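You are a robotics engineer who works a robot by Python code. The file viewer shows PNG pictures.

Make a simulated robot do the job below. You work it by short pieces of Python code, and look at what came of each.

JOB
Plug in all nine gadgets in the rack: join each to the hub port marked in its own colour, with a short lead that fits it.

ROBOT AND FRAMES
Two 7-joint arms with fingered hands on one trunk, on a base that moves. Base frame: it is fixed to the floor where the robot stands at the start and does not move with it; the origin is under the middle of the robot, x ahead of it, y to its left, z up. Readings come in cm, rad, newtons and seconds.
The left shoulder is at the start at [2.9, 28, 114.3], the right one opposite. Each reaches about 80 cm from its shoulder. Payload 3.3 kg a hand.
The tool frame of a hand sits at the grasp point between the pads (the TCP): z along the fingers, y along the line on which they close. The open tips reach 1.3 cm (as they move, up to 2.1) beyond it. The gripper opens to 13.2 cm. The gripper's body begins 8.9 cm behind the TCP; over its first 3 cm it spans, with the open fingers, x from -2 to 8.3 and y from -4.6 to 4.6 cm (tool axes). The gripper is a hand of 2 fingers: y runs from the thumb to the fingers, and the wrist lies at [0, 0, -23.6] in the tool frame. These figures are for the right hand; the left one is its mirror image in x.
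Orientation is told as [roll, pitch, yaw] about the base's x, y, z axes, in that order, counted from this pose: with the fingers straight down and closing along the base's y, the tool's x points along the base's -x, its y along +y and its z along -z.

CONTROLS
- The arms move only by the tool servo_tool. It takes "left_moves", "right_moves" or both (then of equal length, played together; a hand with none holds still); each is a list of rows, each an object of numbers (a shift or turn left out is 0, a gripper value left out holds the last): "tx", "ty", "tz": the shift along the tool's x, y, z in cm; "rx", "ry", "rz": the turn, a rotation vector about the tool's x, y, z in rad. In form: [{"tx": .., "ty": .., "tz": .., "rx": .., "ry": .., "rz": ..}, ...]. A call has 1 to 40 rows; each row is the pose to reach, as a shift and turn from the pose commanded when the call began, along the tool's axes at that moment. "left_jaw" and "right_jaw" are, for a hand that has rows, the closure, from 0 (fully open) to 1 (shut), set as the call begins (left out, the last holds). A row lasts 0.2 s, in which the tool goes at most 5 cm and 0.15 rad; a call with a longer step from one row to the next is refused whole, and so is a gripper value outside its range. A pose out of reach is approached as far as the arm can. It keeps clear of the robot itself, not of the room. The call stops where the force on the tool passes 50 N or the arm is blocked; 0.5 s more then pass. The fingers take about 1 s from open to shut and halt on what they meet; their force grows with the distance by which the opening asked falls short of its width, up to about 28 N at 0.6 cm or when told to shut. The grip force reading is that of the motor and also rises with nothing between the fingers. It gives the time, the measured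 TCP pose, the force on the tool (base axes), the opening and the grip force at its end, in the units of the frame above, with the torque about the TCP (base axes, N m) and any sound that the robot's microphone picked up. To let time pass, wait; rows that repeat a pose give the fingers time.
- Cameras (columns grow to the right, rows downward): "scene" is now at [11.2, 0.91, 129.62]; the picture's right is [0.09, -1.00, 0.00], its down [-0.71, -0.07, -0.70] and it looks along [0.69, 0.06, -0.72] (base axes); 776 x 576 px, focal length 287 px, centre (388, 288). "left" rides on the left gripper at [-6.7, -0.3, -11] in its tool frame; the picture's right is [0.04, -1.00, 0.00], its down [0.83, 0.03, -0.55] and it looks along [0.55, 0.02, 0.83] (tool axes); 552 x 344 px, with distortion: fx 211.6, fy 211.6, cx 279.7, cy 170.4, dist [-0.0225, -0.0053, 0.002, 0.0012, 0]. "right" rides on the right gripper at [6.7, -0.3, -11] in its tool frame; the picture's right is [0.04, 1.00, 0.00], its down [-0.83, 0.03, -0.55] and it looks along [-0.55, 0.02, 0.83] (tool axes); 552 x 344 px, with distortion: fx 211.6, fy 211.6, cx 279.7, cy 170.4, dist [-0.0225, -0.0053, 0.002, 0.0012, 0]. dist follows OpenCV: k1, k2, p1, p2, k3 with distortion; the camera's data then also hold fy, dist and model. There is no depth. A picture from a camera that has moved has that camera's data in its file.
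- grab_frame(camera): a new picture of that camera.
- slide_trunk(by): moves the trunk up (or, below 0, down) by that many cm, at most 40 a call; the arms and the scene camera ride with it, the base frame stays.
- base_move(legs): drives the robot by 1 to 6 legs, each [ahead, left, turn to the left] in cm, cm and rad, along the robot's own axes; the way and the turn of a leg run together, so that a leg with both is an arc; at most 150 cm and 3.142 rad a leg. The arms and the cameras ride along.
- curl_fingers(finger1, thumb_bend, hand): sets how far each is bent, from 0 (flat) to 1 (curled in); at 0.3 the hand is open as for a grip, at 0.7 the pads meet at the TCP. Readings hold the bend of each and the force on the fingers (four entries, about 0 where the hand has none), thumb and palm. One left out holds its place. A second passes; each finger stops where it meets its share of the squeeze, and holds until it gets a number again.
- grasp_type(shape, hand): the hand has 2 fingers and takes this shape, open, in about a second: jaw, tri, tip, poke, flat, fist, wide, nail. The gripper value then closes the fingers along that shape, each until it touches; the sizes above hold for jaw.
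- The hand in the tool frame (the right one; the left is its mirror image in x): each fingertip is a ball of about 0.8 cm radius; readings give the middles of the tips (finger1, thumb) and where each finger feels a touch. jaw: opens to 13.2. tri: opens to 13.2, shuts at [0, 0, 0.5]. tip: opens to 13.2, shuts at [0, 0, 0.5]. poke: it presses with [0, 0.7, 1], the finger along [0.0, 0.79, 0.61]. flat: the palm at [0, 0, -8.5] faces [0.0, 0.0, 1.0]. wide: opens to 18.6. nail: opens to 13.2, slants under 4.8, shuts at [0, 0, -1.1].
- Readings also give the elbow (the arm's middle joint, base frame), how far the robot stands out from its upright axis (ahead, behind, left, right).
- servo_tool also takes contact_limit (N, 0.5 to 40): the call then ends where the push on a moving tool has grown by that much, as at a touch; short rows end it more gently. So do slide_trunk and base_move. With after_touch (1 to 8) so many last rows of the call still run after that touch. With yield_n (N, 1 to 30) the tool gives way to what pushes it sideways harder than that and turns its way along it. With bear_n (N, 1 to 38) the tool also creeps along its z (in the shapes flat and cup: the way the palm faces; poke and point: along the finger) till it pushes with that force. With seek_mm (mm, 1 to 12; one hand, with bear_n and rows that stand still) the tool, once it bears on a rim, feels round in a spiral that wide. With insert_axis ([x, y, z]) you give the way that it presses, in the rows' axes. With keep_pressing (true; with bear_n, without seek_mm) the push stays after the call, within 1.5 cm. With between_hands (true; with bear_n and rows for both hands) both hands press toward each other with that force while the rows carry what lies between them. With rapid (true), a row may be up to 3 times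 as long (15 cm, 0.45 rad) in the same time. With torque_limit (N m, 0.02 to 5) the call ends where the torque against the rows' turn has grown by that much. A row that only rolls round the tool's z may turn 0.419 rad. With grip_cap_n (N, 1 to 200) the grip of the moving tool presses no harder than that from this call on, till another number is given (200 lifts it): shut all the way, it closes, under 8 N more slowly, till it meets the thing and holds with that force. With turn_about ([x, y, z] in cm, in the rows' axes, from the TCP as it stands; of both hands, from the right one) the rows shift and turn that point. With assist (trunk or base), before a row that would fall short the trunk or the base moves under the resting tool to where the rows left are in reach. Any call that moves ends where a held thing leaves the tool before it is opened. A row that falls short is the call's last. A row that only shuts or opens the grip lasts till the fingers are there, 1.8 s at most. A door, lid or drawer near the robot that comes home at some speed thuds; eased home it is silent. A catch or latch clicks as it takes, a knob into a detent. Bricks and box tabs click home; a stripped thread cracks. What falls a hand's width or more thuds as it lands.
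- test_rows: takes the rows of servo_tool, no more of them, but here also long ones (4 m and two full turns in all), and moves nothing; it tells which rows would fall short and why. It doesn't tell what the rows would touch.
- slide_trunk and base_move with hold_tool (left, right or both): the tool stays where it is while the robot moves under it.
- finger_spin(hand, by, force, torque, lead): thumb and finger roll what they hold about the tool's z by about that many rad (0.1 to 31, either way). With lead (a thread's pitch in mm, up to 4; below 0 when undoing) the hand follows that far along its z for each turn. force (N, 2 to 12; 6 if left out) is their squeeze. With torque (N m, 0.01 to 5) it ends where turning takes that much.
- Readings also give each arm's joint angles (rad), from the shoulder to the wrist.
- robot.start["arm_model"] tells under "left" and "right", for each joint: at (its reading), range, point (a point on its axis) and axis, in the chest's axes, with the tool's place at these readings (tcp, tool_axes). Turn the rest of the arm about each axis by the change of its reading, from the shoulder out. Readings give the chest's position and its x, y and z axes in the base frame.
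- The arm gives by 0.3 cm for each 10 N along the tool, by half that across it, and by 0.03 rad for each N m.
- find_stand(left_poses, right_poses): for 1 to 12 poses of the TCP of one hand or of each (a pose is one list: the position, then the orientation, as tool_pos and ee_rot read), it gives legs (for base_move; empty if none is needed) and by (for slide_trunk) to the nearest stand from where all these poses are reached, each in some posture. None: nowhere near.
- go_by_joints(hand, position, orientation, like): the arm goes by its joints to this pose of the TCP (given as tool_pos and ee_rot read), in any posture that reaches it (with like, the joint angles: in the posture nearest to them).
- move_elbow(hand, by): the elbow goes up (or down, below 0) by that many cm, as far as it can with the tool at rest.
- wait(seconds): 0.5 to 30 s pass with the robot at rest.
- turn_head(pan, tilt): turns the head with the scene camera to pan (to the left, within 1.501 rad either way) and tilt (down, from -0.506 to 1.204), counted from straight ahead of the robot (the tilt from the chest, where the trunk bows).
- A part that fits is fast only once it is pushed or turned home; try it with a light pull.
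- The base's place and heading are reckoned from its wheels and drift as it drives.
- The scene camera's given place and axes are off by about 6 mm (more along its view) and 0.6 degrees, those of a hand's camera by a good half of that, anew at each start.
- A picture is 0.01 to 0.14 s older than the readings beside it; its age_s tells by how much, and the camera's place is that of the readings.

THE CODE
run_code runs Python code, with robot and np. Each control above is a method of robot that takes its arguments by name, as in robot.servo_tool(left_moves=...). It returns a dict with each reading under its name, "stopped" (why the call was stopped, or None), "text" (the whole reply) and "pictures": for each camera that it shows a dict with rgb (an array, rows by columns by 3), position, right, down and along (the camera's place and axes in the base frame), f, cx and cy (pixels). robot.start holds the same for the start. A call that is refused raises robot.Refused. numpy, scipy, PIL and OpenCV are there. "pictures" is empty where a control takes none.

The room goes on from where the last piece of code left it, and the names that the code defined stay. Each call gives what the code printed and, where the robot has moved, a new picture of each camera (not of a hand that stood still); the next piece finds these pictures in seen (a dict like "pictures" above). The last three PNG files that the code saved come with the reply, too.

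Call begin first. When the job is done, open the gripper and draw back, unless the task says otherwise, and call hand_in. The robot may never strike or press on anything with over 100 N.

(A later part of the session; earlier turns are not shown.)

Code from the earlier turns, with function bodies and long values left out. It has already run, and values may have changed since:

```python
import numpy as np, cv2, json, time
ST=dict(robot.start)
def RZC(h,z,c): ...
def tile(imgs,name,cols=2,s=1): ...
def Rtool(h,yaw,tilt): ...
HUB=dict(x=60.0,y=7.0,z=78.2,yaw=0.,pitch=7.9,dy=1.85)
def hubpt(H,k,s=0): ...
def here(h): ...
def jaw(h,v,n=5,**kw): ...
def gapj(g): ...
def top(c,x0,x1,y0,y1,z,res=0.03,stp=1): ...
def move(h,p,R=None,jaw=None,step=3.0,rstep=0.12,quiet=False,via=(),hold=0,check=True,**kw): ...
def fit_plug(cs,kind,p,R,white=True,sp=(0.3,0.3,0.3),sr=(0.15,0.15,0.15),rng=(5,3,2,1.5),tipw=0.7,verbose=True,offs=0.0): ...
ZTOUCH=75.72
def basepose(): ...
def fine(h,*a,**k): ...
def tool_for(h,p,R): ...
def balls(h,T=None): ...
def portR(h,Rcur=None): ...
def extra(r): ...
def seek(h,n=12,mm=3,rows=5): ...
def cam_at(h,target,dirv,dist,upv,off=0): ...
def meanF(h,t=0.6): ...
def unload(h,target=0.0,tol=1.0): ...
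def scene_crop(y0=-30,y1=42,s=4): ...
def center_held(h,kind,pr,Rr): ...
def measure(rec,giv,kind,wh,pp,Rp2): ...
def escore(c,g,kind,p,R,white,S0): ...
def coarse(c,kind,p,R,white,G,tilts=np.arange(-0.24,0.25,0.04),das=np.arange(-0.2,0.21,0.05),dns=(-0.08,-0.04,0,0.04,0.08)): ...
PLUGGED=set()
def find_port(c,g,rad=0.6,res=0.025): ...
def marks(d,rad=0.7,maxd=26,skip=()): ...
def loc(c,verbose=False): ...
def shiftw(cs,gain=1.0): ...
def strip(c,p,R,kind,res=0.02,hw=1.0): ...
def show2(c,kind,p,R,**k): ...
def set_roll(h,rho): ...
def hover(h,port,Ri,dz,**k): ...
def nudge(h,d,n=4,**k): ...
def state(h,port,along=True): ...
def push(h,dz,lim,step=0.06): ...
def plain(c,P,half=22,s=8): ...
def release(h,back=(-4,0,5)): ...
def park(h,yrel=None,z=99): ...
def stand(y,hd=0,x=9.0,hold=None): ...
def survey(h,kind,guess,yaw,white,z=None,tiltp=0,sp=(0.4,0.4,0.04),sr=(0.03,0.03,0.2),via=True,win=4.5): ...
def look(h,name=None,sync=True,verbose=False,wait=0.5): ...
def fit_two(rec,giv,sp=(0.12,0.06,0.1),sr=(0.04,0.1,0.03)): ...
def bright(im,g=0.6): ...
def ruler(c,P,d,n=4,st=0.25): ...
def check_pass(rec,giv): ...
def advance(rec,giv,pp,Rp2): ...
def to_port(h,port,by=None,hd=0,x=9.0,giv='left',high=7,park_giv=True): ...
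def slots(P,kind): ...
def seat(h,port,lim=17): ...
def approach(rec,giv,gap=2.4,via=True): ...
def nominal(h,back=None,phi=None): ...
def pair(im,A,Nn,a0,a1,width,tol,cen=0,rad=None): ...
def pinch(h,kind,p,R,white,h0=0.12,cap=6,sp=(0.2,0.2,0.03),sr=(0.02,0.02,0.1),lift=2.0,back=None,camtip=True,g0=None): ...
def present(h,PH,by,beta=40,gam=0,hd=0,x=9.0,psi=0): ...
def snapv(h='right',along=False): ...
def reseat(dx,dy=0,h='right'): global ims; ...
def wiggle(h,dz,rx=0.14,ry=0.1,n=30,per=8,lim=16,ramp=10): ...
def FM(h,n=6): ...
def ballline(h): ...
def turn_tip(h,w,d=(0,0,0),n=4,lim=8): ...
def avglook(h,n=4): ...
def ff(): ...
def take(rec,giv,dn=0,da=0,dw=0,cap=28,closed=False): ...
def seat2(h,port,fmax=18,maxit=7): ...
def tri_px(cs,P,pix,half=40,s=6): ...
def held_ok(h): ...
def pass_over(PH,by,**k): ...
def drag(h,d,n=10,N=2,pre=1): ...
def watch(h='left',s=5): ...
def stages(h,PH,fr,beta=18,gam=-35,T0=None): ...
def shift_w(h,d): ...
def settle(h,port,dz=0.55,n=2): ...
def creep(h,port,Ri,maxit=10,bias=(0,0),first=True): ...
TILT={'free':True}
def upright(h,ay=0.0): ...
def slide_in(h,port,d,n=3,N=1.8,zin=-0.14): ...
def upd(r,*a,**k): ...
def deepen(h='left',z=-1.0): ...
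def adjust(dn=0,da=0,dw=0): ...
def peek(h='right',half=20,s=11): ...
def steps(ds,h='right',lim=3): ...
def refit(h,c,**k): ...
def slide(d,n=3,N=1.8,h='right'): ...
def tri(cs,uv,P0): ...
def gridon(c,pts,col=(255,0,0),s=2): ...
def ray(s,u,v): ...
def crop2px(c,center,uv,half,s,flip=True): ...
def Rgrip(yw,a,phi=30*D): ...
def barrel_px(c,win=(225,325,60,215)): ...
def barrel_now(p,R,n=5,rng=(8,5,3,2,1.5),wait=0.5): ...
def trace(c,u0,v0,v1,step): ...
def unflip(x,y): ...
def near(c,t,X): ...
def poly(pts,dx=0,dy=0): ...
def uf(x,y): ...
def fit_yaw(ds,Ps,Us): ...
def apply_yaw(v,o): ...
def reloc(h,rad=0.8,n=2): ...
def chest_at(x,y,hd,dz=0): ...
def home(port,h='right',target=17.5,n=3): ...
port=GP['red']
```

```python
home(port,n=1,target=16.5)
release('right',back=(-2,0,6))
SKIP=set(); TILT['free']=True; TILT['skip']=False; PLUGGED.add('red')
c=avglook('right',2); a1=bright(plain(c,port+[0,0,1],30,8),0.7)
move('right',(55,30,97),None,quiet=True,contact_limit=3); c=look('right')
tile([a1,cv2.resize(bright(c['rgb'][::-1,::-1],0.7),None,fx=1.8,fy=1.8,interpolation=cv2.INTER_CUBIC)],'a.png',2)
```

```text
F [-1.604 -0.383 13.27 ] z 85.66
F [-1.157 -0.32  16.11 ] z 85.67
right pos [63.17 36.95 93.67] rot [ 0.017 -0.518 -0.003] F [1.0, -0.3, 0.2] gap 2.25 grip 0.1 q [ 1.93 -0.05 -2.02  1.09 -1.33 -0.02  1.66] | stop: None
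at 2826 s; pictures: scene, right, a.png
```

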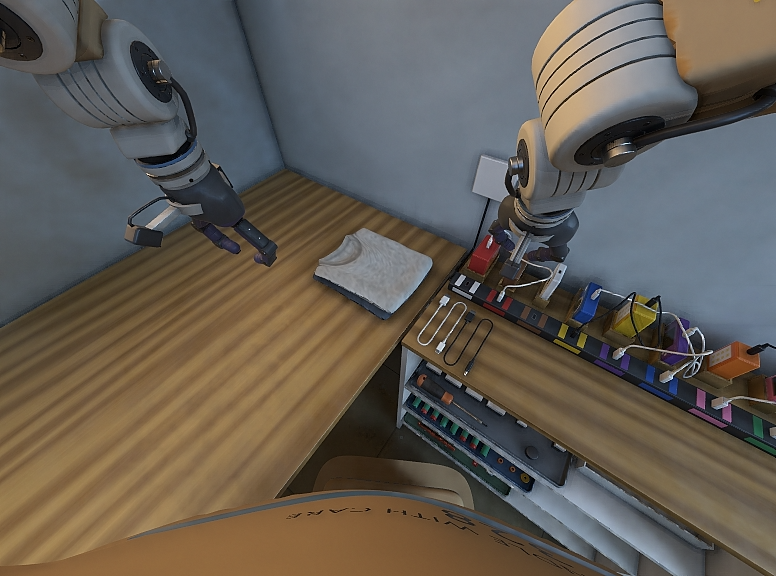

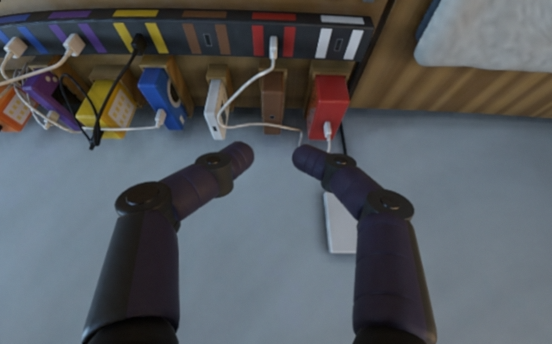

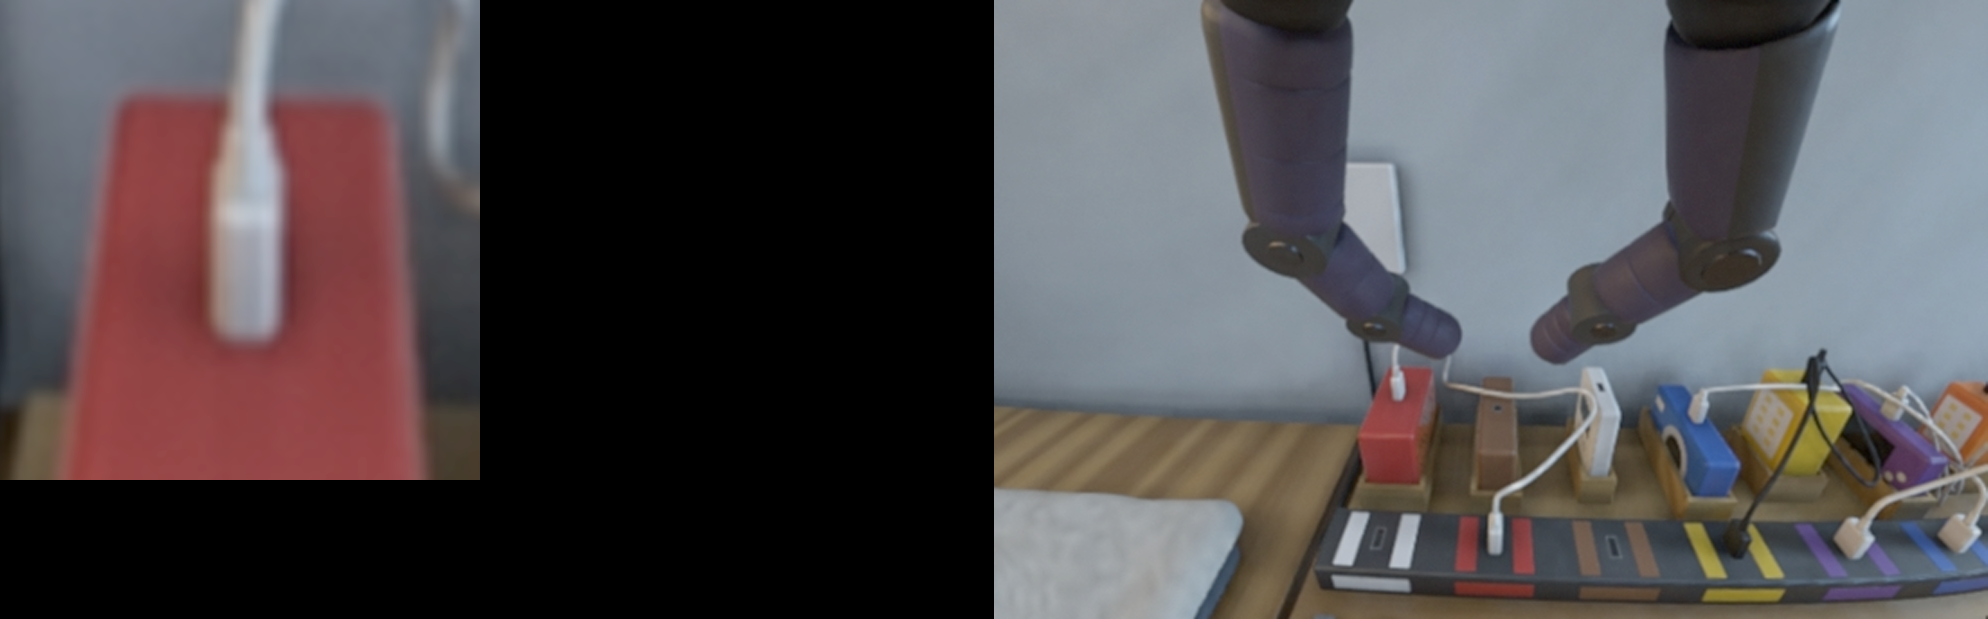

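```python
cR1=c
move('right',(52,18,99),None,quiet=True); cR2=look('right'); park('right')
stand(20); print(basepose())
move('left',(50,31,87),Rtool('left',0,0),step=3,quiet=True,jaw=gapj(4.5)); reloc('left'); cL1=look('left')
move('left',(48,33,93),Rtool('left',0,0),step=3,quiet=True)
pp,Rp=survey('left','A',(54.1,33.15),0,False)
```

```text
base [ 6.016 22.047 -0.004] None
base [ 8.92  19.826 -0.004] None
[ 8.92  19.826 -0.004]
reloc [3, 3] span 7.7163682937306 [ 0.246 -0.048  0.004] 0.1127141925994124
Traceback (most recent call last):
  File "code299", line 6, in <module>
    pp,Rp=survey('left','A',(54.1,33.15),0,False)
          ~~~~~~^^^^^^^^^^^^^^^^^^^^^^^^^^^^^^^^^
  File "code83", line 18, in survey
    move(h,(min(G[0],50),G[1],91),Rg,via=[((47,(T[0][1]+G[1])/2,94),mid)] if np.linalg.norm(Rot.from_matrix(T[1].T@Rg).as_rotvec())>1.8 else [],step=3.5,jaw=gapj(PD[kind]['W']+0.55),quiet=True)
    ~~~~^^^^^^^^^^^^^^^^^^^^^^^^^^^^^^^^^^^^^^^^^^^^^^^^^^^^^^^^^^^^^^^^^^^^^^^^^^^^^^^^^^^^^^^^^^^^^^^^^^^^^^^^^^^^^^^^^^^^^^^^^^^^^^^^^^^^^^^^^^^^^^^^^^^^^^^^^^^^^^^^^^^^^^^^^^^^^^^^^^^^^^^^^
  File "code31", line 9, in move
    if not t.startswith('every row'): raise Short(t)
                                      ^^^^^^^^^^^^^^
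Short: left hand would fall short: row 28 (row 28: joint 5, 7 at its end (1 is at the shoulder); short by 0.1 cm and 1.431 rad; another posture of the arm reaches the last pose; with assist the robot looks for a place from which the rows are in reach)
left fingertips at the last pose, as now bent (base frame): [[53.4, 34.8, 92.3], [53.1, 28.7, 92.3]]
at 2841 s; pictures: scene, right, left
```

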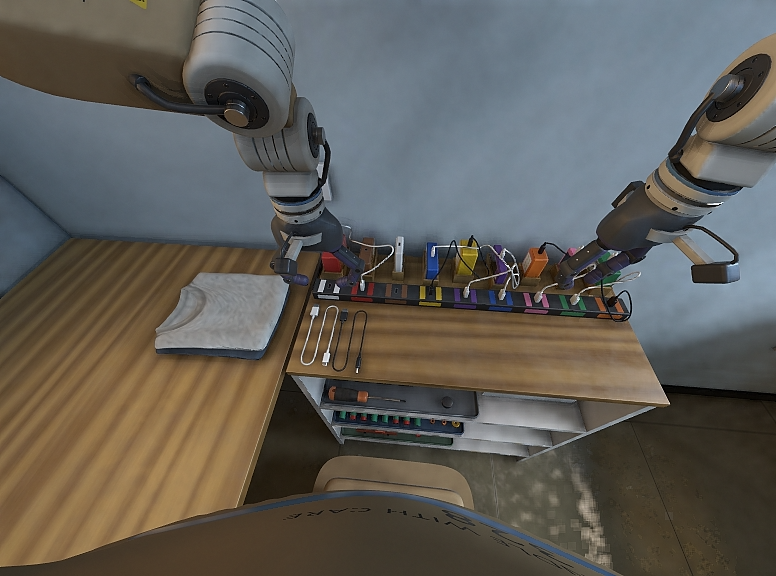

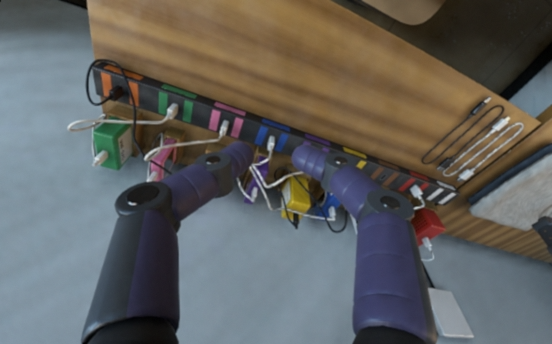

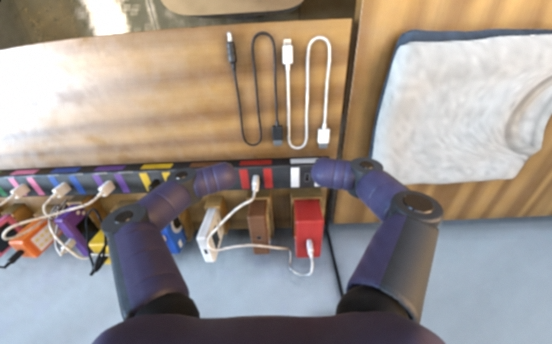

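```python
print(ST['left_joint angles'])
move('left',(49,33,92),Rtool('left',-90,0),quiet=False)
move('left',(50,33,90),Rtool('left',-135,0),quiet=False)
move('left',(50,33,88),Rtool('left',-180,0),quiet=False,jaw=gapj(2.1))
```

```text
[2.087, 0.211, -1.963, 1.714, -1.222, 0.424, 1.492]
left pos [49.29 33.39 92.2 ] rot [-0.002 -0.001  1.565] F [0.5, 0.1, 1.1] gap 4.25 grip 0.0 q [ 2.19  0.13 -2.2   1.7  -0.96  0.5  -0.03] | stop: None
left pos [50.17 33.22 90.01] rot [0.002 0.004 0.789] F [0.3, -0.6, -0.5] gap 4.25 grip 0.0 q [ 2.13  0.1  -2.24  1.65 -0.93  0.48 -0.83] | stop: None
left pos [50.32 33.09 88.23] rot [0.    0.002 0.002] F [0.7, -0.5, -0.3] gap 2.09 grip 0.1 q [ 2.07  0.11 -2.22  1.63 -0.95  0.43 -1.63] | stop: None
at 2848 s; pictures: scene, left
```

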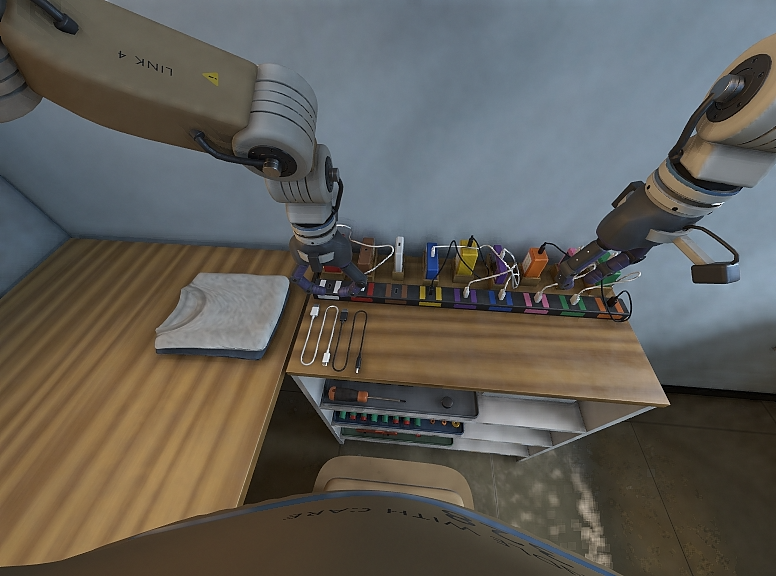

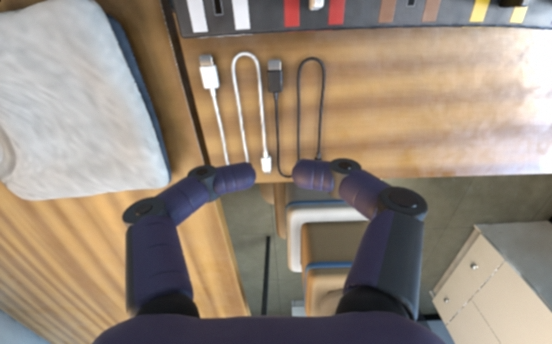

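```python
pp,Rp=survey('left','A',(54.1,33.15),0,False,via=False)
```

```text
left pos [53.88 33.4  79.56] rot [0.    0.002 0.004] F [0.6, 0.0, 0.8] gap 2.1 grip 0.0 q [ 1.79  0.04 -2.24  1.31 -0.96  0.34 -1.83] | stop: None
fit A p [54.135 33.106 76.419] a [ 0.999 -0.023  0.044] n [-0.044  0.005  0.999] d [ 0.035 -0.044 -0.006 -0.005 -0.044 -0.023] pts [75] rms 0.3 offs
at 2853 s; pictures: scene, left, a.png
```

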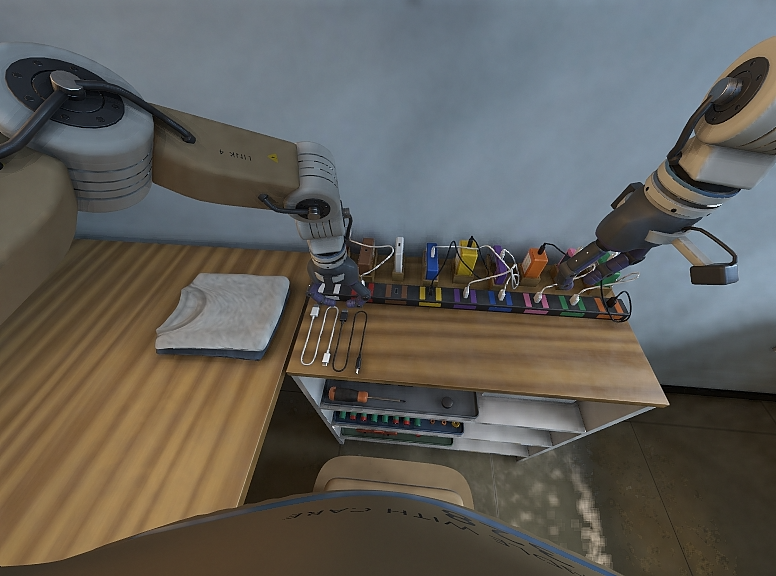

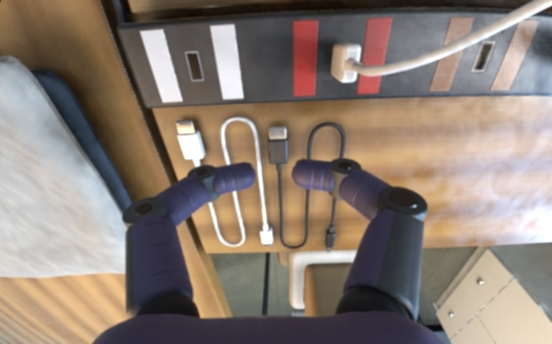

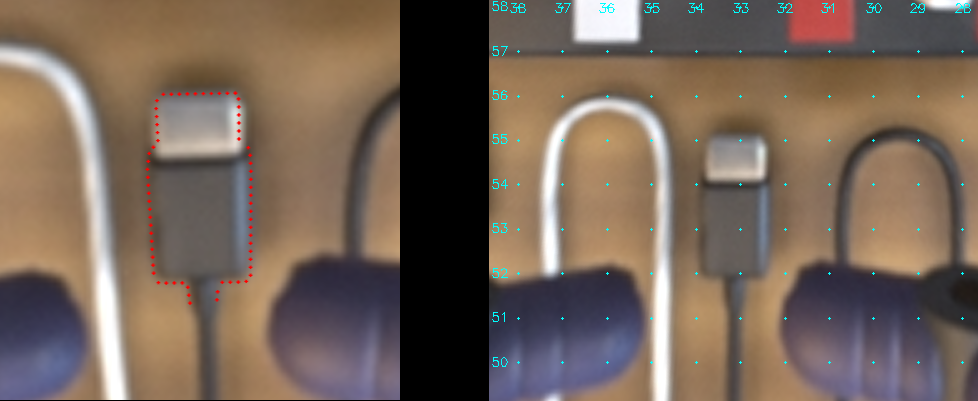

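```python
print(ZTOUCH)
Rg=RZC('left',(0,0,-1),Rp[:,0]*[1,1,0]); G=pp-0.3*Rp[:,0]
fine('left',(G[0],G[1],76.9),Rg,step=0.8,contact_limit=2,quiet=True); c=look('left')
p2,R2=fit_plug([c],'A',pp,Rp,False,sp=(0.2,0.2,0.03),sr=(0.02,0.02,0.1),rng=(4,3,2,1.5),verbose=False); G=p2-0.3*R2[:,0]
r=fine('left',(G[0],G[1],75.85),Rg,step=0.1,contact_limit=1.5); ff(); i1=look('left')
jaw('left',gapj(3.1),n=3,quiet=True); ff()
jaw('left',gapj(4.1),n=3,quiet=True); ff(); i2=look('left')
T=here('left'); fine('left',T[0]+[0,0,2.5],None,step=0.6,quiet=True); i3=look('left')
tile([top(c_,49,58,26,42,76.3,0.03) for c_ in (i1,i2,i3)],'a.png',3)
```

```text
75.72
left pos [53.75 33.19 75.86] rot [ 0.002 -0.005 -0.018] F [0.0, -1.4, -0.5] gap 2.1 grip 0.0 q [ 1.69  0.04 -2.21  1.23 -0.99  0.27 -1.9 ] | stop: None
right 2.25 [0.1, 0.1, 0.0, 0.1, 0.0, 0.0] None [[-0.05, 1.88, 0.5], [-0.01, -1.87, 0.51]]
left 2.1 [0.0, 0.0, 0.1, 0.0, 0.0, 0.0] None [[0.0, 1.8, -1.06], [0.06, -1.95, -1.19]]
right 2.25 [0.1, 0.1, 0.0, 0.1, 0.0, 0.0] None [[-0.05, 1.88, 0.5], [-0.01, -1.87, 0.51]]
left 2.97 [0.1, 0.1, 0.0, 0.0, 0.0, 0.1] None [[0.02, 2.23, -1.03], [0.03, -2.37, -1.04]]
right 2.25 [0.0, 0.1, 0.0, 0.1, 0.1, 0.0] None [[-0.05, 1.88, 0.5], [-0.01, -1.87, 0.51]]
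left 3.87 [0.1, 0.0, 0.0, 0.0, 0.0, 0.0] None [[0.03, 2.85, -1.19], [0.01, -2.86, -1.04]]
at 2864 s; pictures: scene, left, a.png
```

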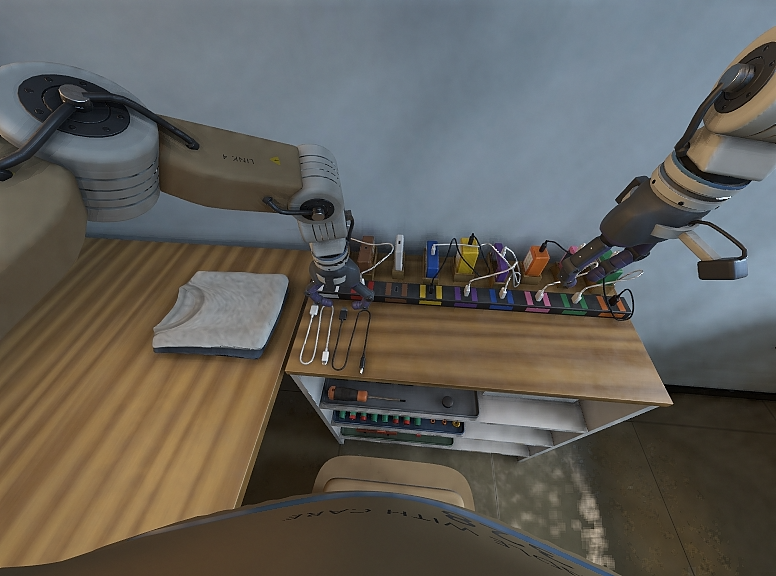

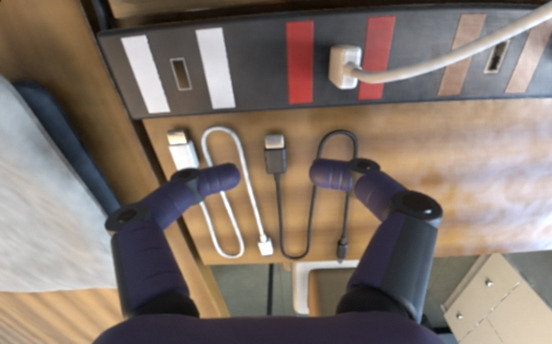

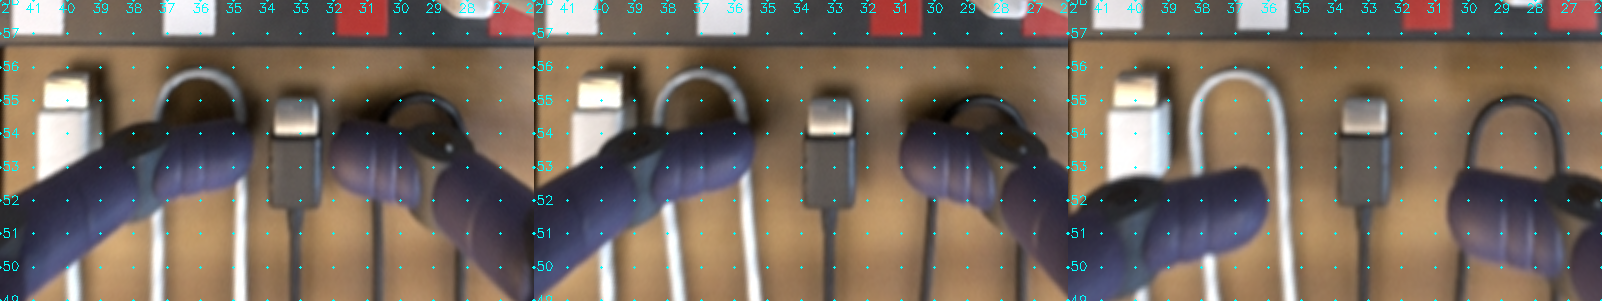

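```python
jaw('left',gapj(2.1),n=4,quiet=True)
pinch('left','A',p2,R2,False,h0=0.06,back=0.45,press=2.5,lift=1.5)
```

```text
before closing [-0.396  0.146 -0.572] tcp z 75.86
pressed z 75.73 [1.0, 0.1, 3.3]
held [-0.32  -0.097 -0.65 ] [-0.996 -0.014 -0.089] gap 1.23 [4.4, 0.0, 0.0, 0.1, 4.4, 0.0] [[-0.01, 0.69, -1.0], [0.02, -0.82, -1.05]]
at 2874 s; pictures: scene, left, a.png
```

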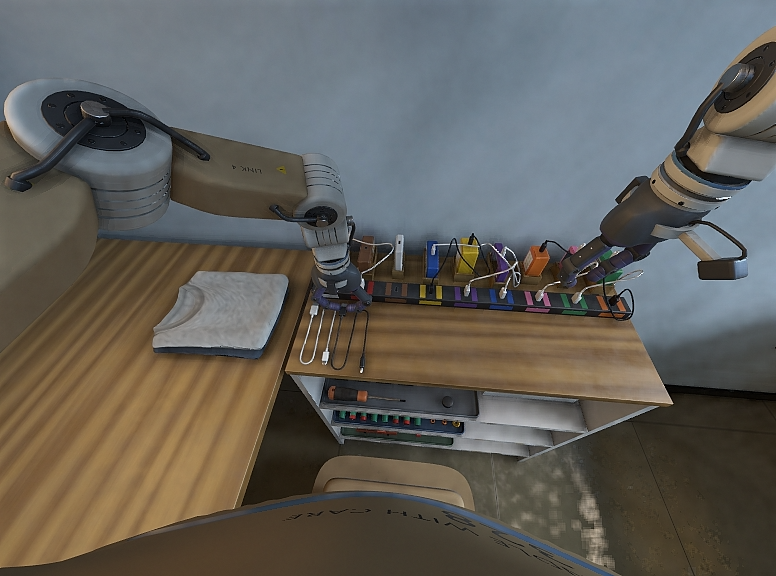

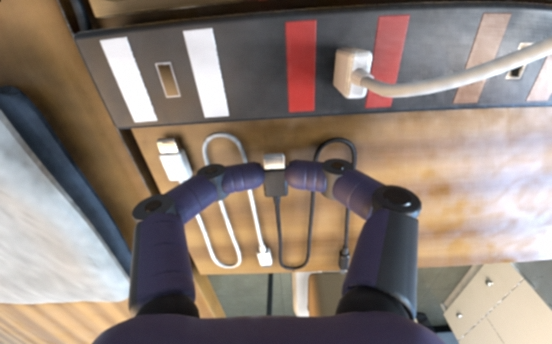

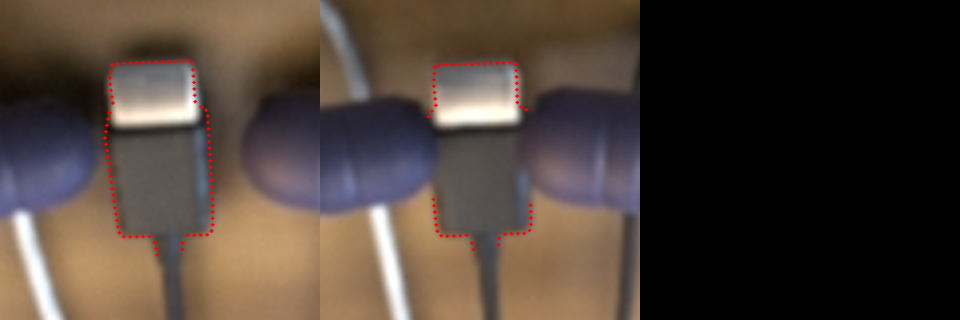

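```python
deepen('left',-0.85)
T=here('left'); move('left',T[0]+[-2,-0.5,3],None,step=1,quiet=True)
pass_over((49,23.5,89),20)
```

```text
[-0.448 -0.11  -0.85 ]
left pos [48.84 22.55 88.94] rot [0.004 0.966 1.593] F [-0.9, 0.5, 0.1] gap 1.24 grip 5.7 q [ 1.35  0.68 -1.55  1.78 -0.61  0.23 -0.45] | stop: None
ball mid in plug frame [-1.597  0.123 -0.066]
at 2888 s; pictures: scene, right, left, a.png
```

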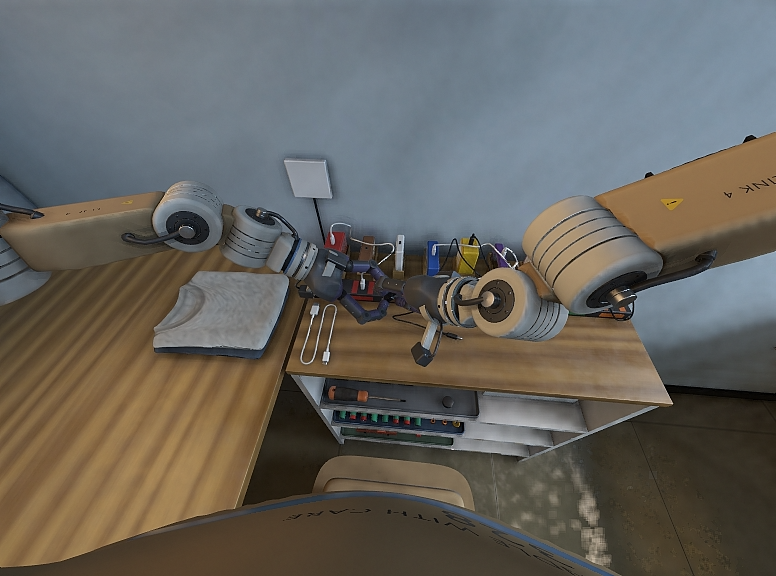

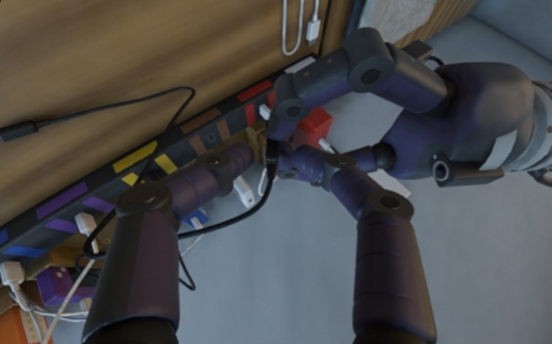

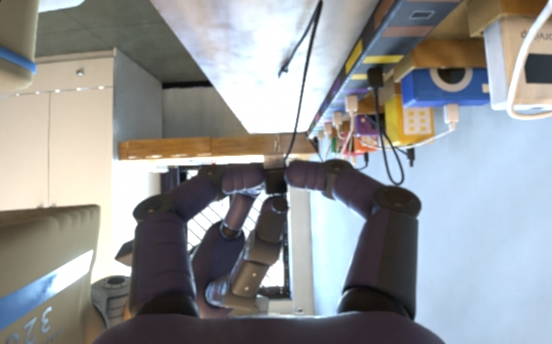

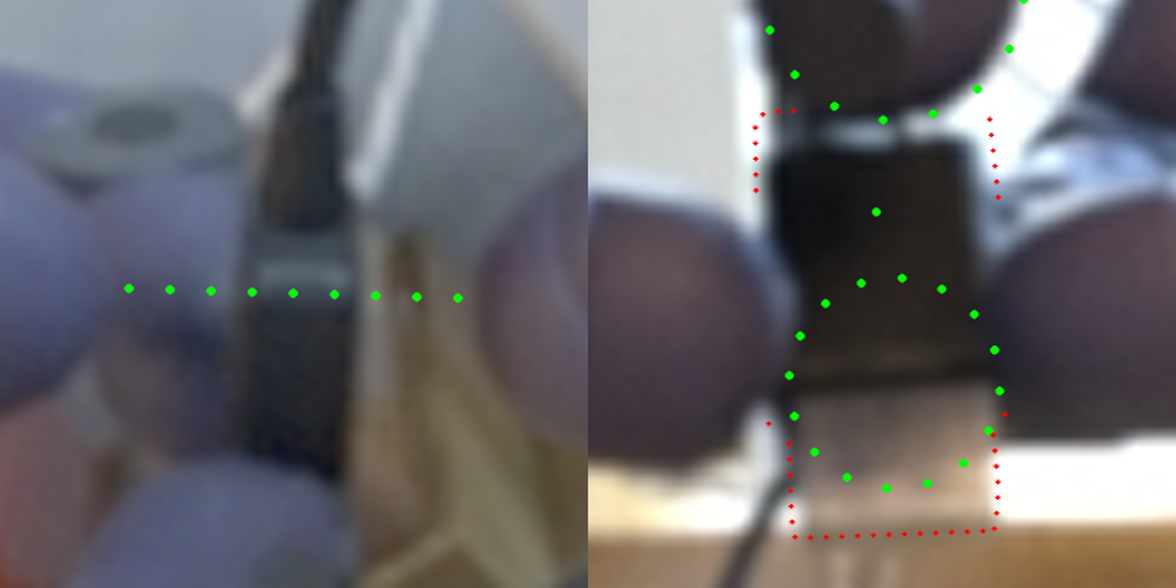

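```python
take('right','left',dn=-0.03,da=0.13,dw=0.0); ff()
```

```text
closed [6.2, 0.1, 0.0, 0.0, 6.8, 0.1] [[0.07, 0.52, 0.58], [-0.07, -0.3, 0.46]]
firm 0.5 [25.5, 0.0, 0.1, 0.0, 25.4, 0.1] [[0.03, 0.63, 0.42], [-0.04, -0.27, 0.33]]
lean change 0.042 shift seen [ 0.026 -0.18  -0.016]
refit front 30 w0.77 relief 92 w0.50 a [-0.041  0.622 -0.782] ball [-1.424 -0.    -0.16 ]
right 0.5 [25.4, 0.0, 0.1, 0.0, 25.5, 0.0] [[0.04, 0.55, 0.5], [0.01, -0.13, 0.42]] [[0.0, 0.98, 0.33], [0.06, -0.84, 0.41]]
left 3.13 [0.0, 0.0, 0.0, 0.0, 0.0, 0.0] None [[0.03, 2.41, -1.12], [0.0, -2.5, -1.15]]
at 2897 s; pictures: scene, right, left, a.png
```

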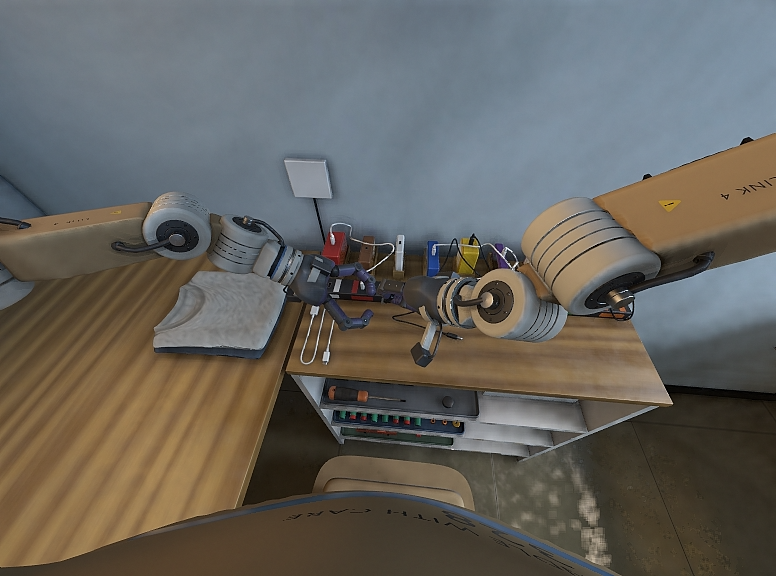

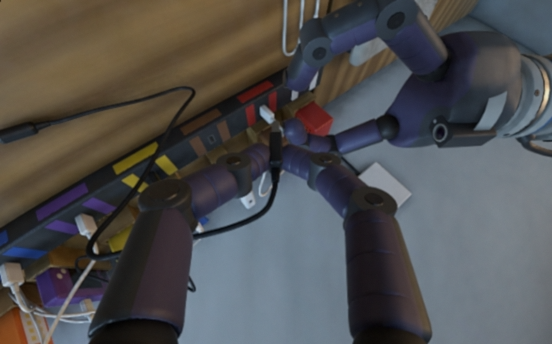

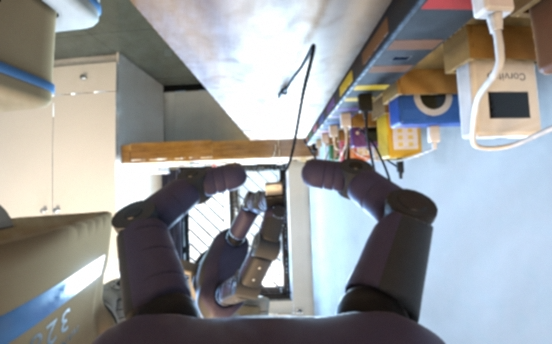

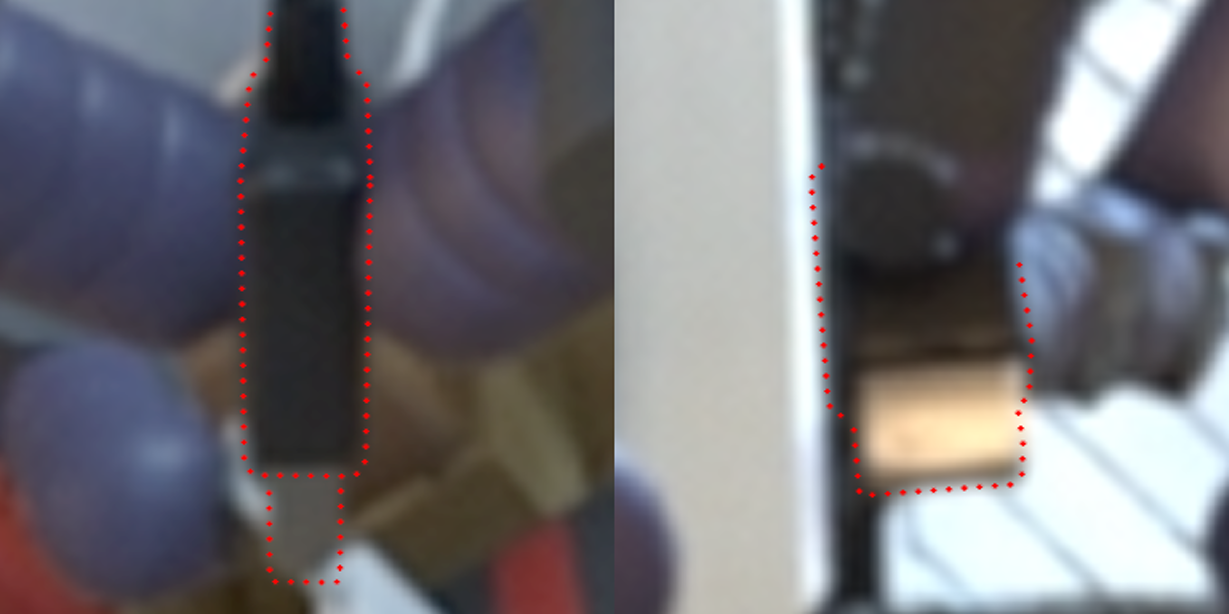

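```python
port=hubpt(HUB,2)
T=here('left'); move('left',T[0]+[-3,7,5],None,step=2.5,quiet=True,contact_limit=3); park('left')
Ri=portR('right'); move('right',*tool_for('right',np.array([49,20,88]),Ri),step=1.5,rstep=0.1,quiet=True)
stand(21.8,12,8.7,hold='right'); reloc('right')
Ri=portR('right'); move('right',*tool_for('right',np.array([45,19,82.5]),Ri),step=1.5,rstep=0.1,quiet=True,contact_limit=3)
c=avglook('right',3); p3,R3=refit('right',c)
tile([bright(plain(c,p3,32,9),0.6),bright(show2(c,'A',p3,R3,s=9,half=32,center=p3),0.6)],'a.png',2)
```

```text
base [ 8.639 21.698  0.215] None
reloc [4, 4] span 15.432736587461207 [ 0.018 -0.012 -0.001] 0.18492527555594052
refit front 61 w0.81 relief 43 w0.44 a [-0.001  0.012 -1.   ] ball [-1.458 -0.    -0.153]
at 2915 s; pictures: scene, right, left, a.png
```

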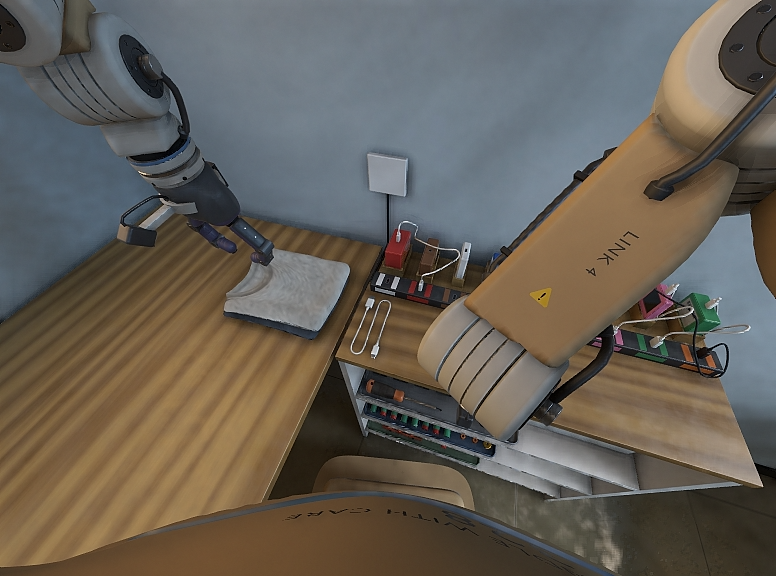

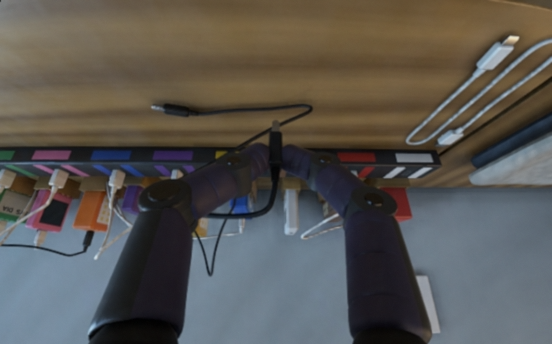

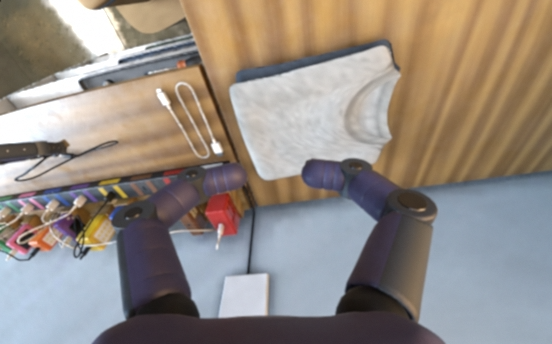

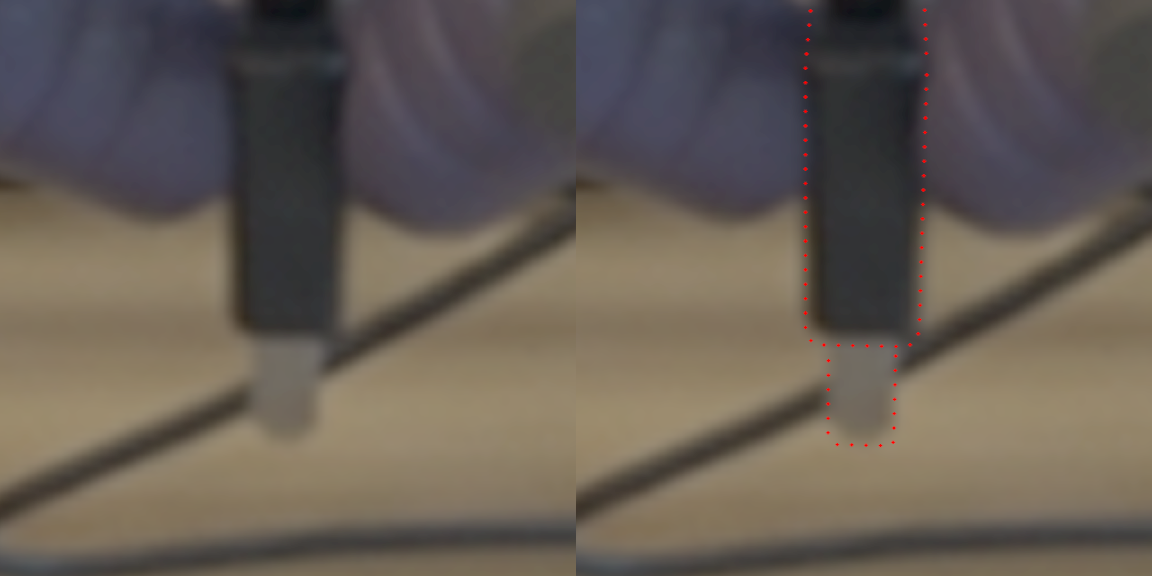

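```python
print(ST['right_joint angles'])
TILT['skip']=True
move('right',*tool_for('right',np.array([50,20,87]),portR('right')),step=1.5,rstep=0.1,quiet=True,contact_limit=3)
Ri=to_port('right',port,park_giv=False)
Ri=settle('right',port,n=1); print(ST['right_joint angles'])
```

```text
[1.951, -0.274, -2.094, 2.215, -1.377, -0.375, 2.702]
tip-port [-0.002 -0.219  1.227] nm 3
tip-port [0.032 0.13  0.461] nm 3
[1.827, -0.096, -2.236, 1.585, -1.047, -0.335, 1.904]
at 2930 s; pictures: scene, right, a.png
```

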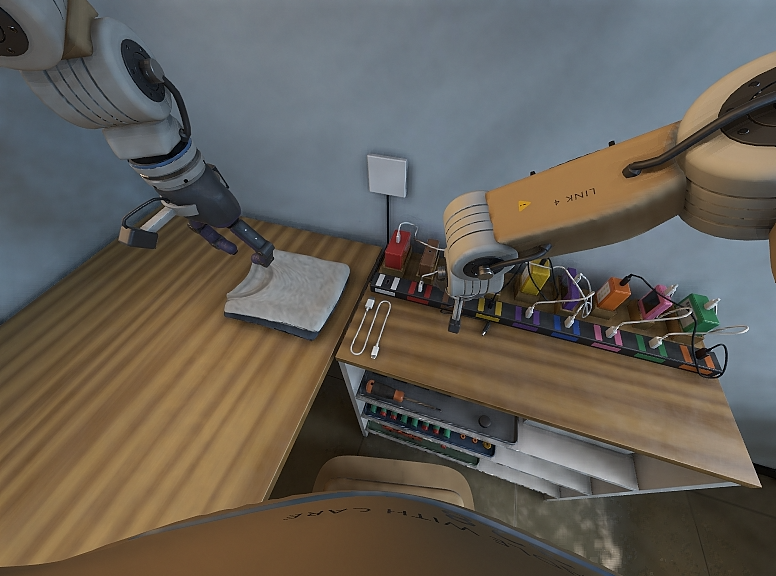

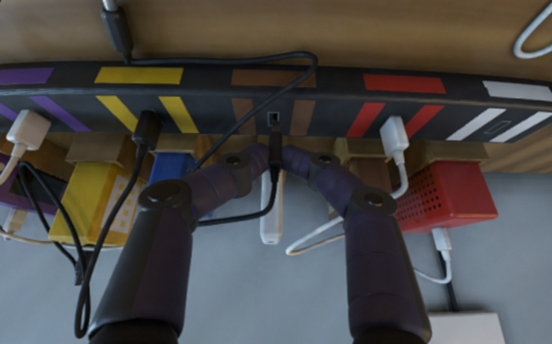

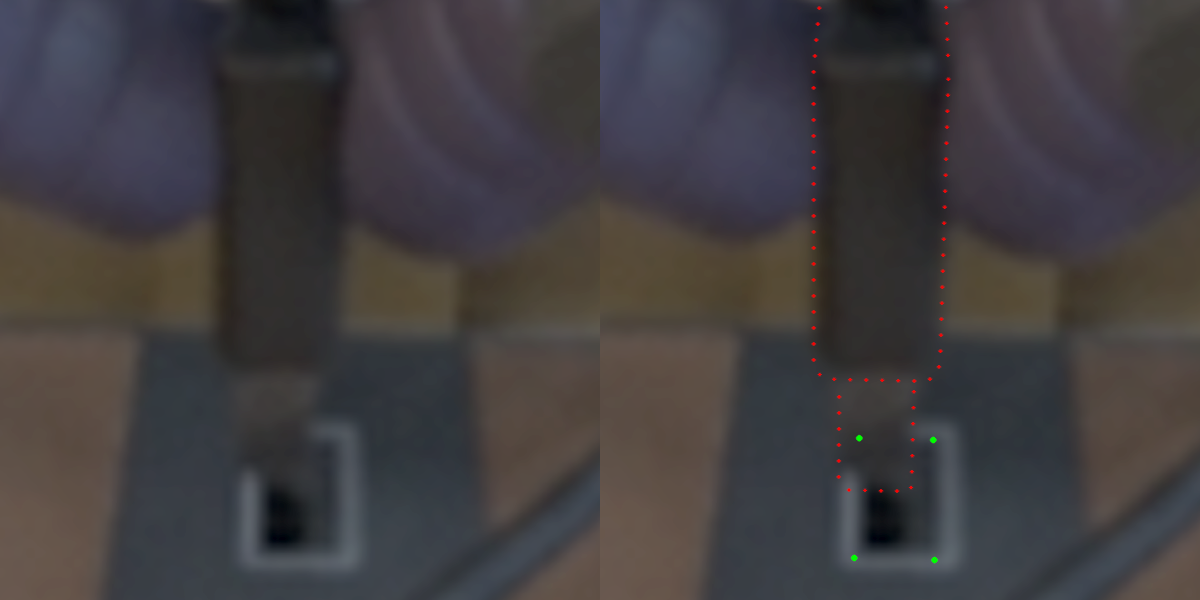

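```python
creep('right',port,Ri,bias=(0.03,0))
```

```text
tip-port [0.032 0.132 0.461] tilt -0.001 F [-0.3, 0.05, -0.09] nm 3
tip-port [0.073 0.096 0.244] tilt -0.001 F [-0.09, 0.04, -0.15] nm 2
tip-port [0.027 0.032 0.281] tilt -0.001 F [0.35, 0.12, 0.18] nm 2
tip-port [-0.025 -0.006  0.196] tilt -0.001 F [0.3, 0.28, 0.28] nm 2
tip-port [0.024 0.049 0.049] tilt 0.000 F [0.01, 0.23, 0.3] nm 2
tip-port [-0.    -0.023 -0.012] tilt -0.001 F [-0.14, 0.05, 0.44] nm 1
tip-port [ 0.019  0.012 -0.2  ] tilt -0.000 F [-0.26, -0.43, 3.59] nm 2
at 2940 s; pictures: scene, right, a.png
```

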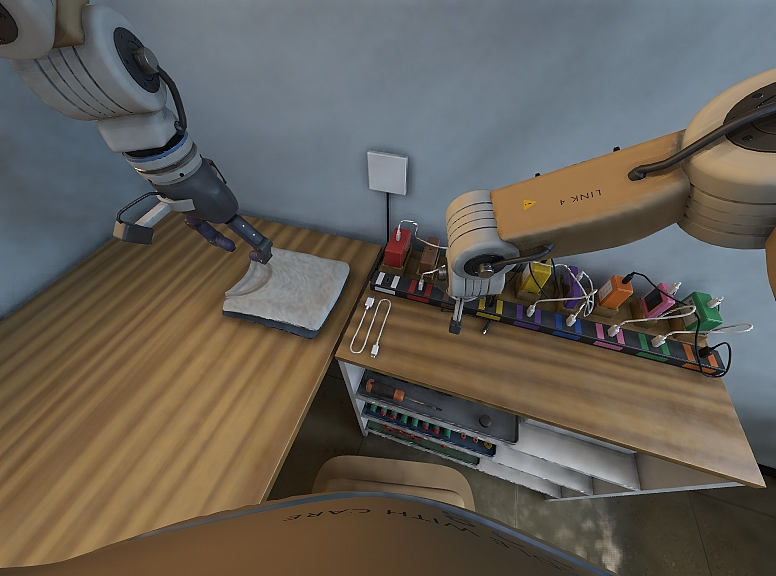

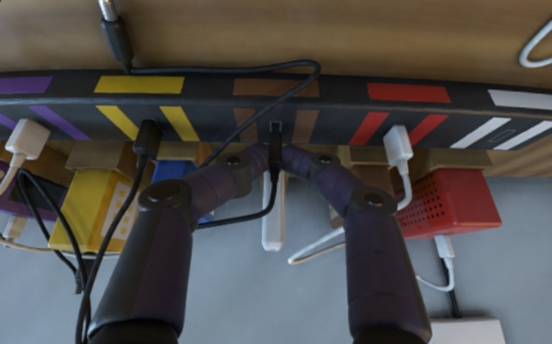

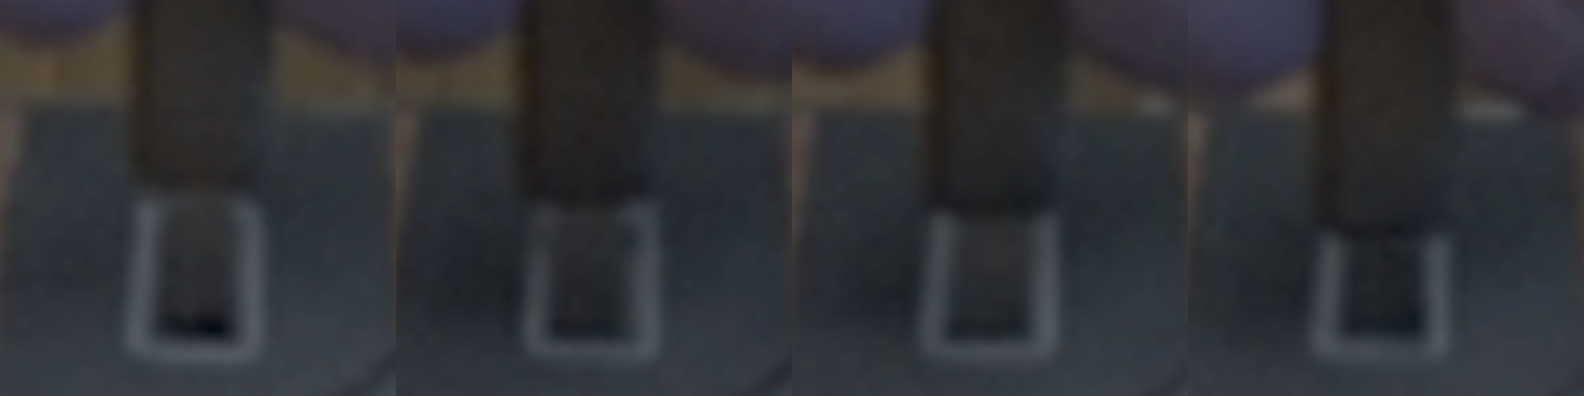

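```python
seat2('right',port)
```

```text
step 0 F [0.17 0.25 2.82] M [-0.01 -0.04 -0.02] sunk 0.00 
  step 1 F [-0.163 -1.333  4.957] M [-0.027  0.     0.013] sunk 0.11 
  step 2 F [-1.277 -0.857 11.953] M [-0.013  0.    -0.003] sunk 0.42 
   >> heard: snap
  step 3 F [-0.04  0.01  9.73] M [-0.03 -0.05 -0.04] sunk 0.81 SNAP
  step 4 F [ 0.74  0.24 13.42] M [ 0.01 -0.04  0.01] sunk 0.79 SNAP
SNAP
at 2950 s; pictures: scene, right, a.png
```

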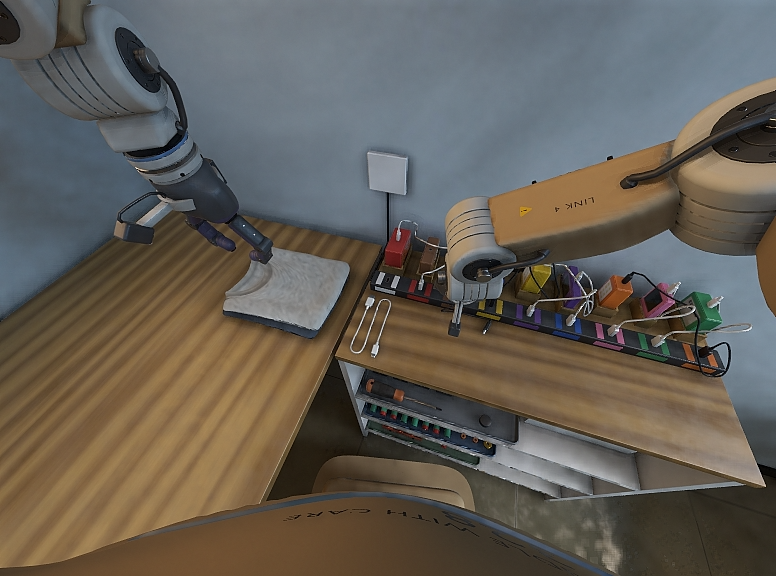

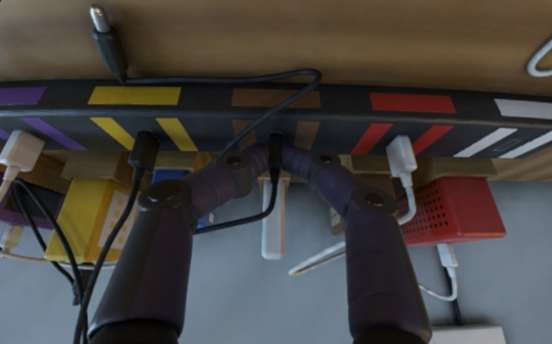

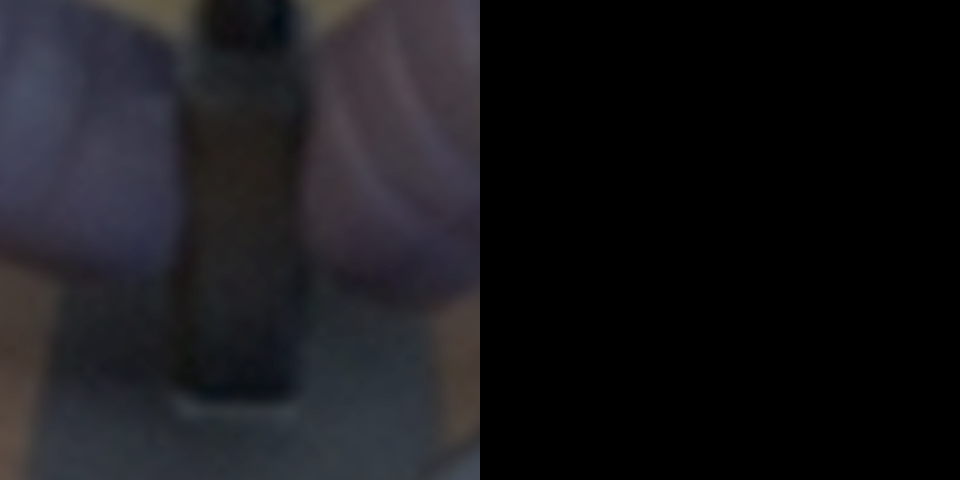

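```python
home(port,n=2,target=18)
```

```text
F [ 0.579  0.035 13.51 ] z 80.40
F [ 2.416 -0.762 17.901] z 80.22
F [ 0.547 -0.382 18.92 ] z 80.20
at 2955 s; pictures: scene, a.png
```

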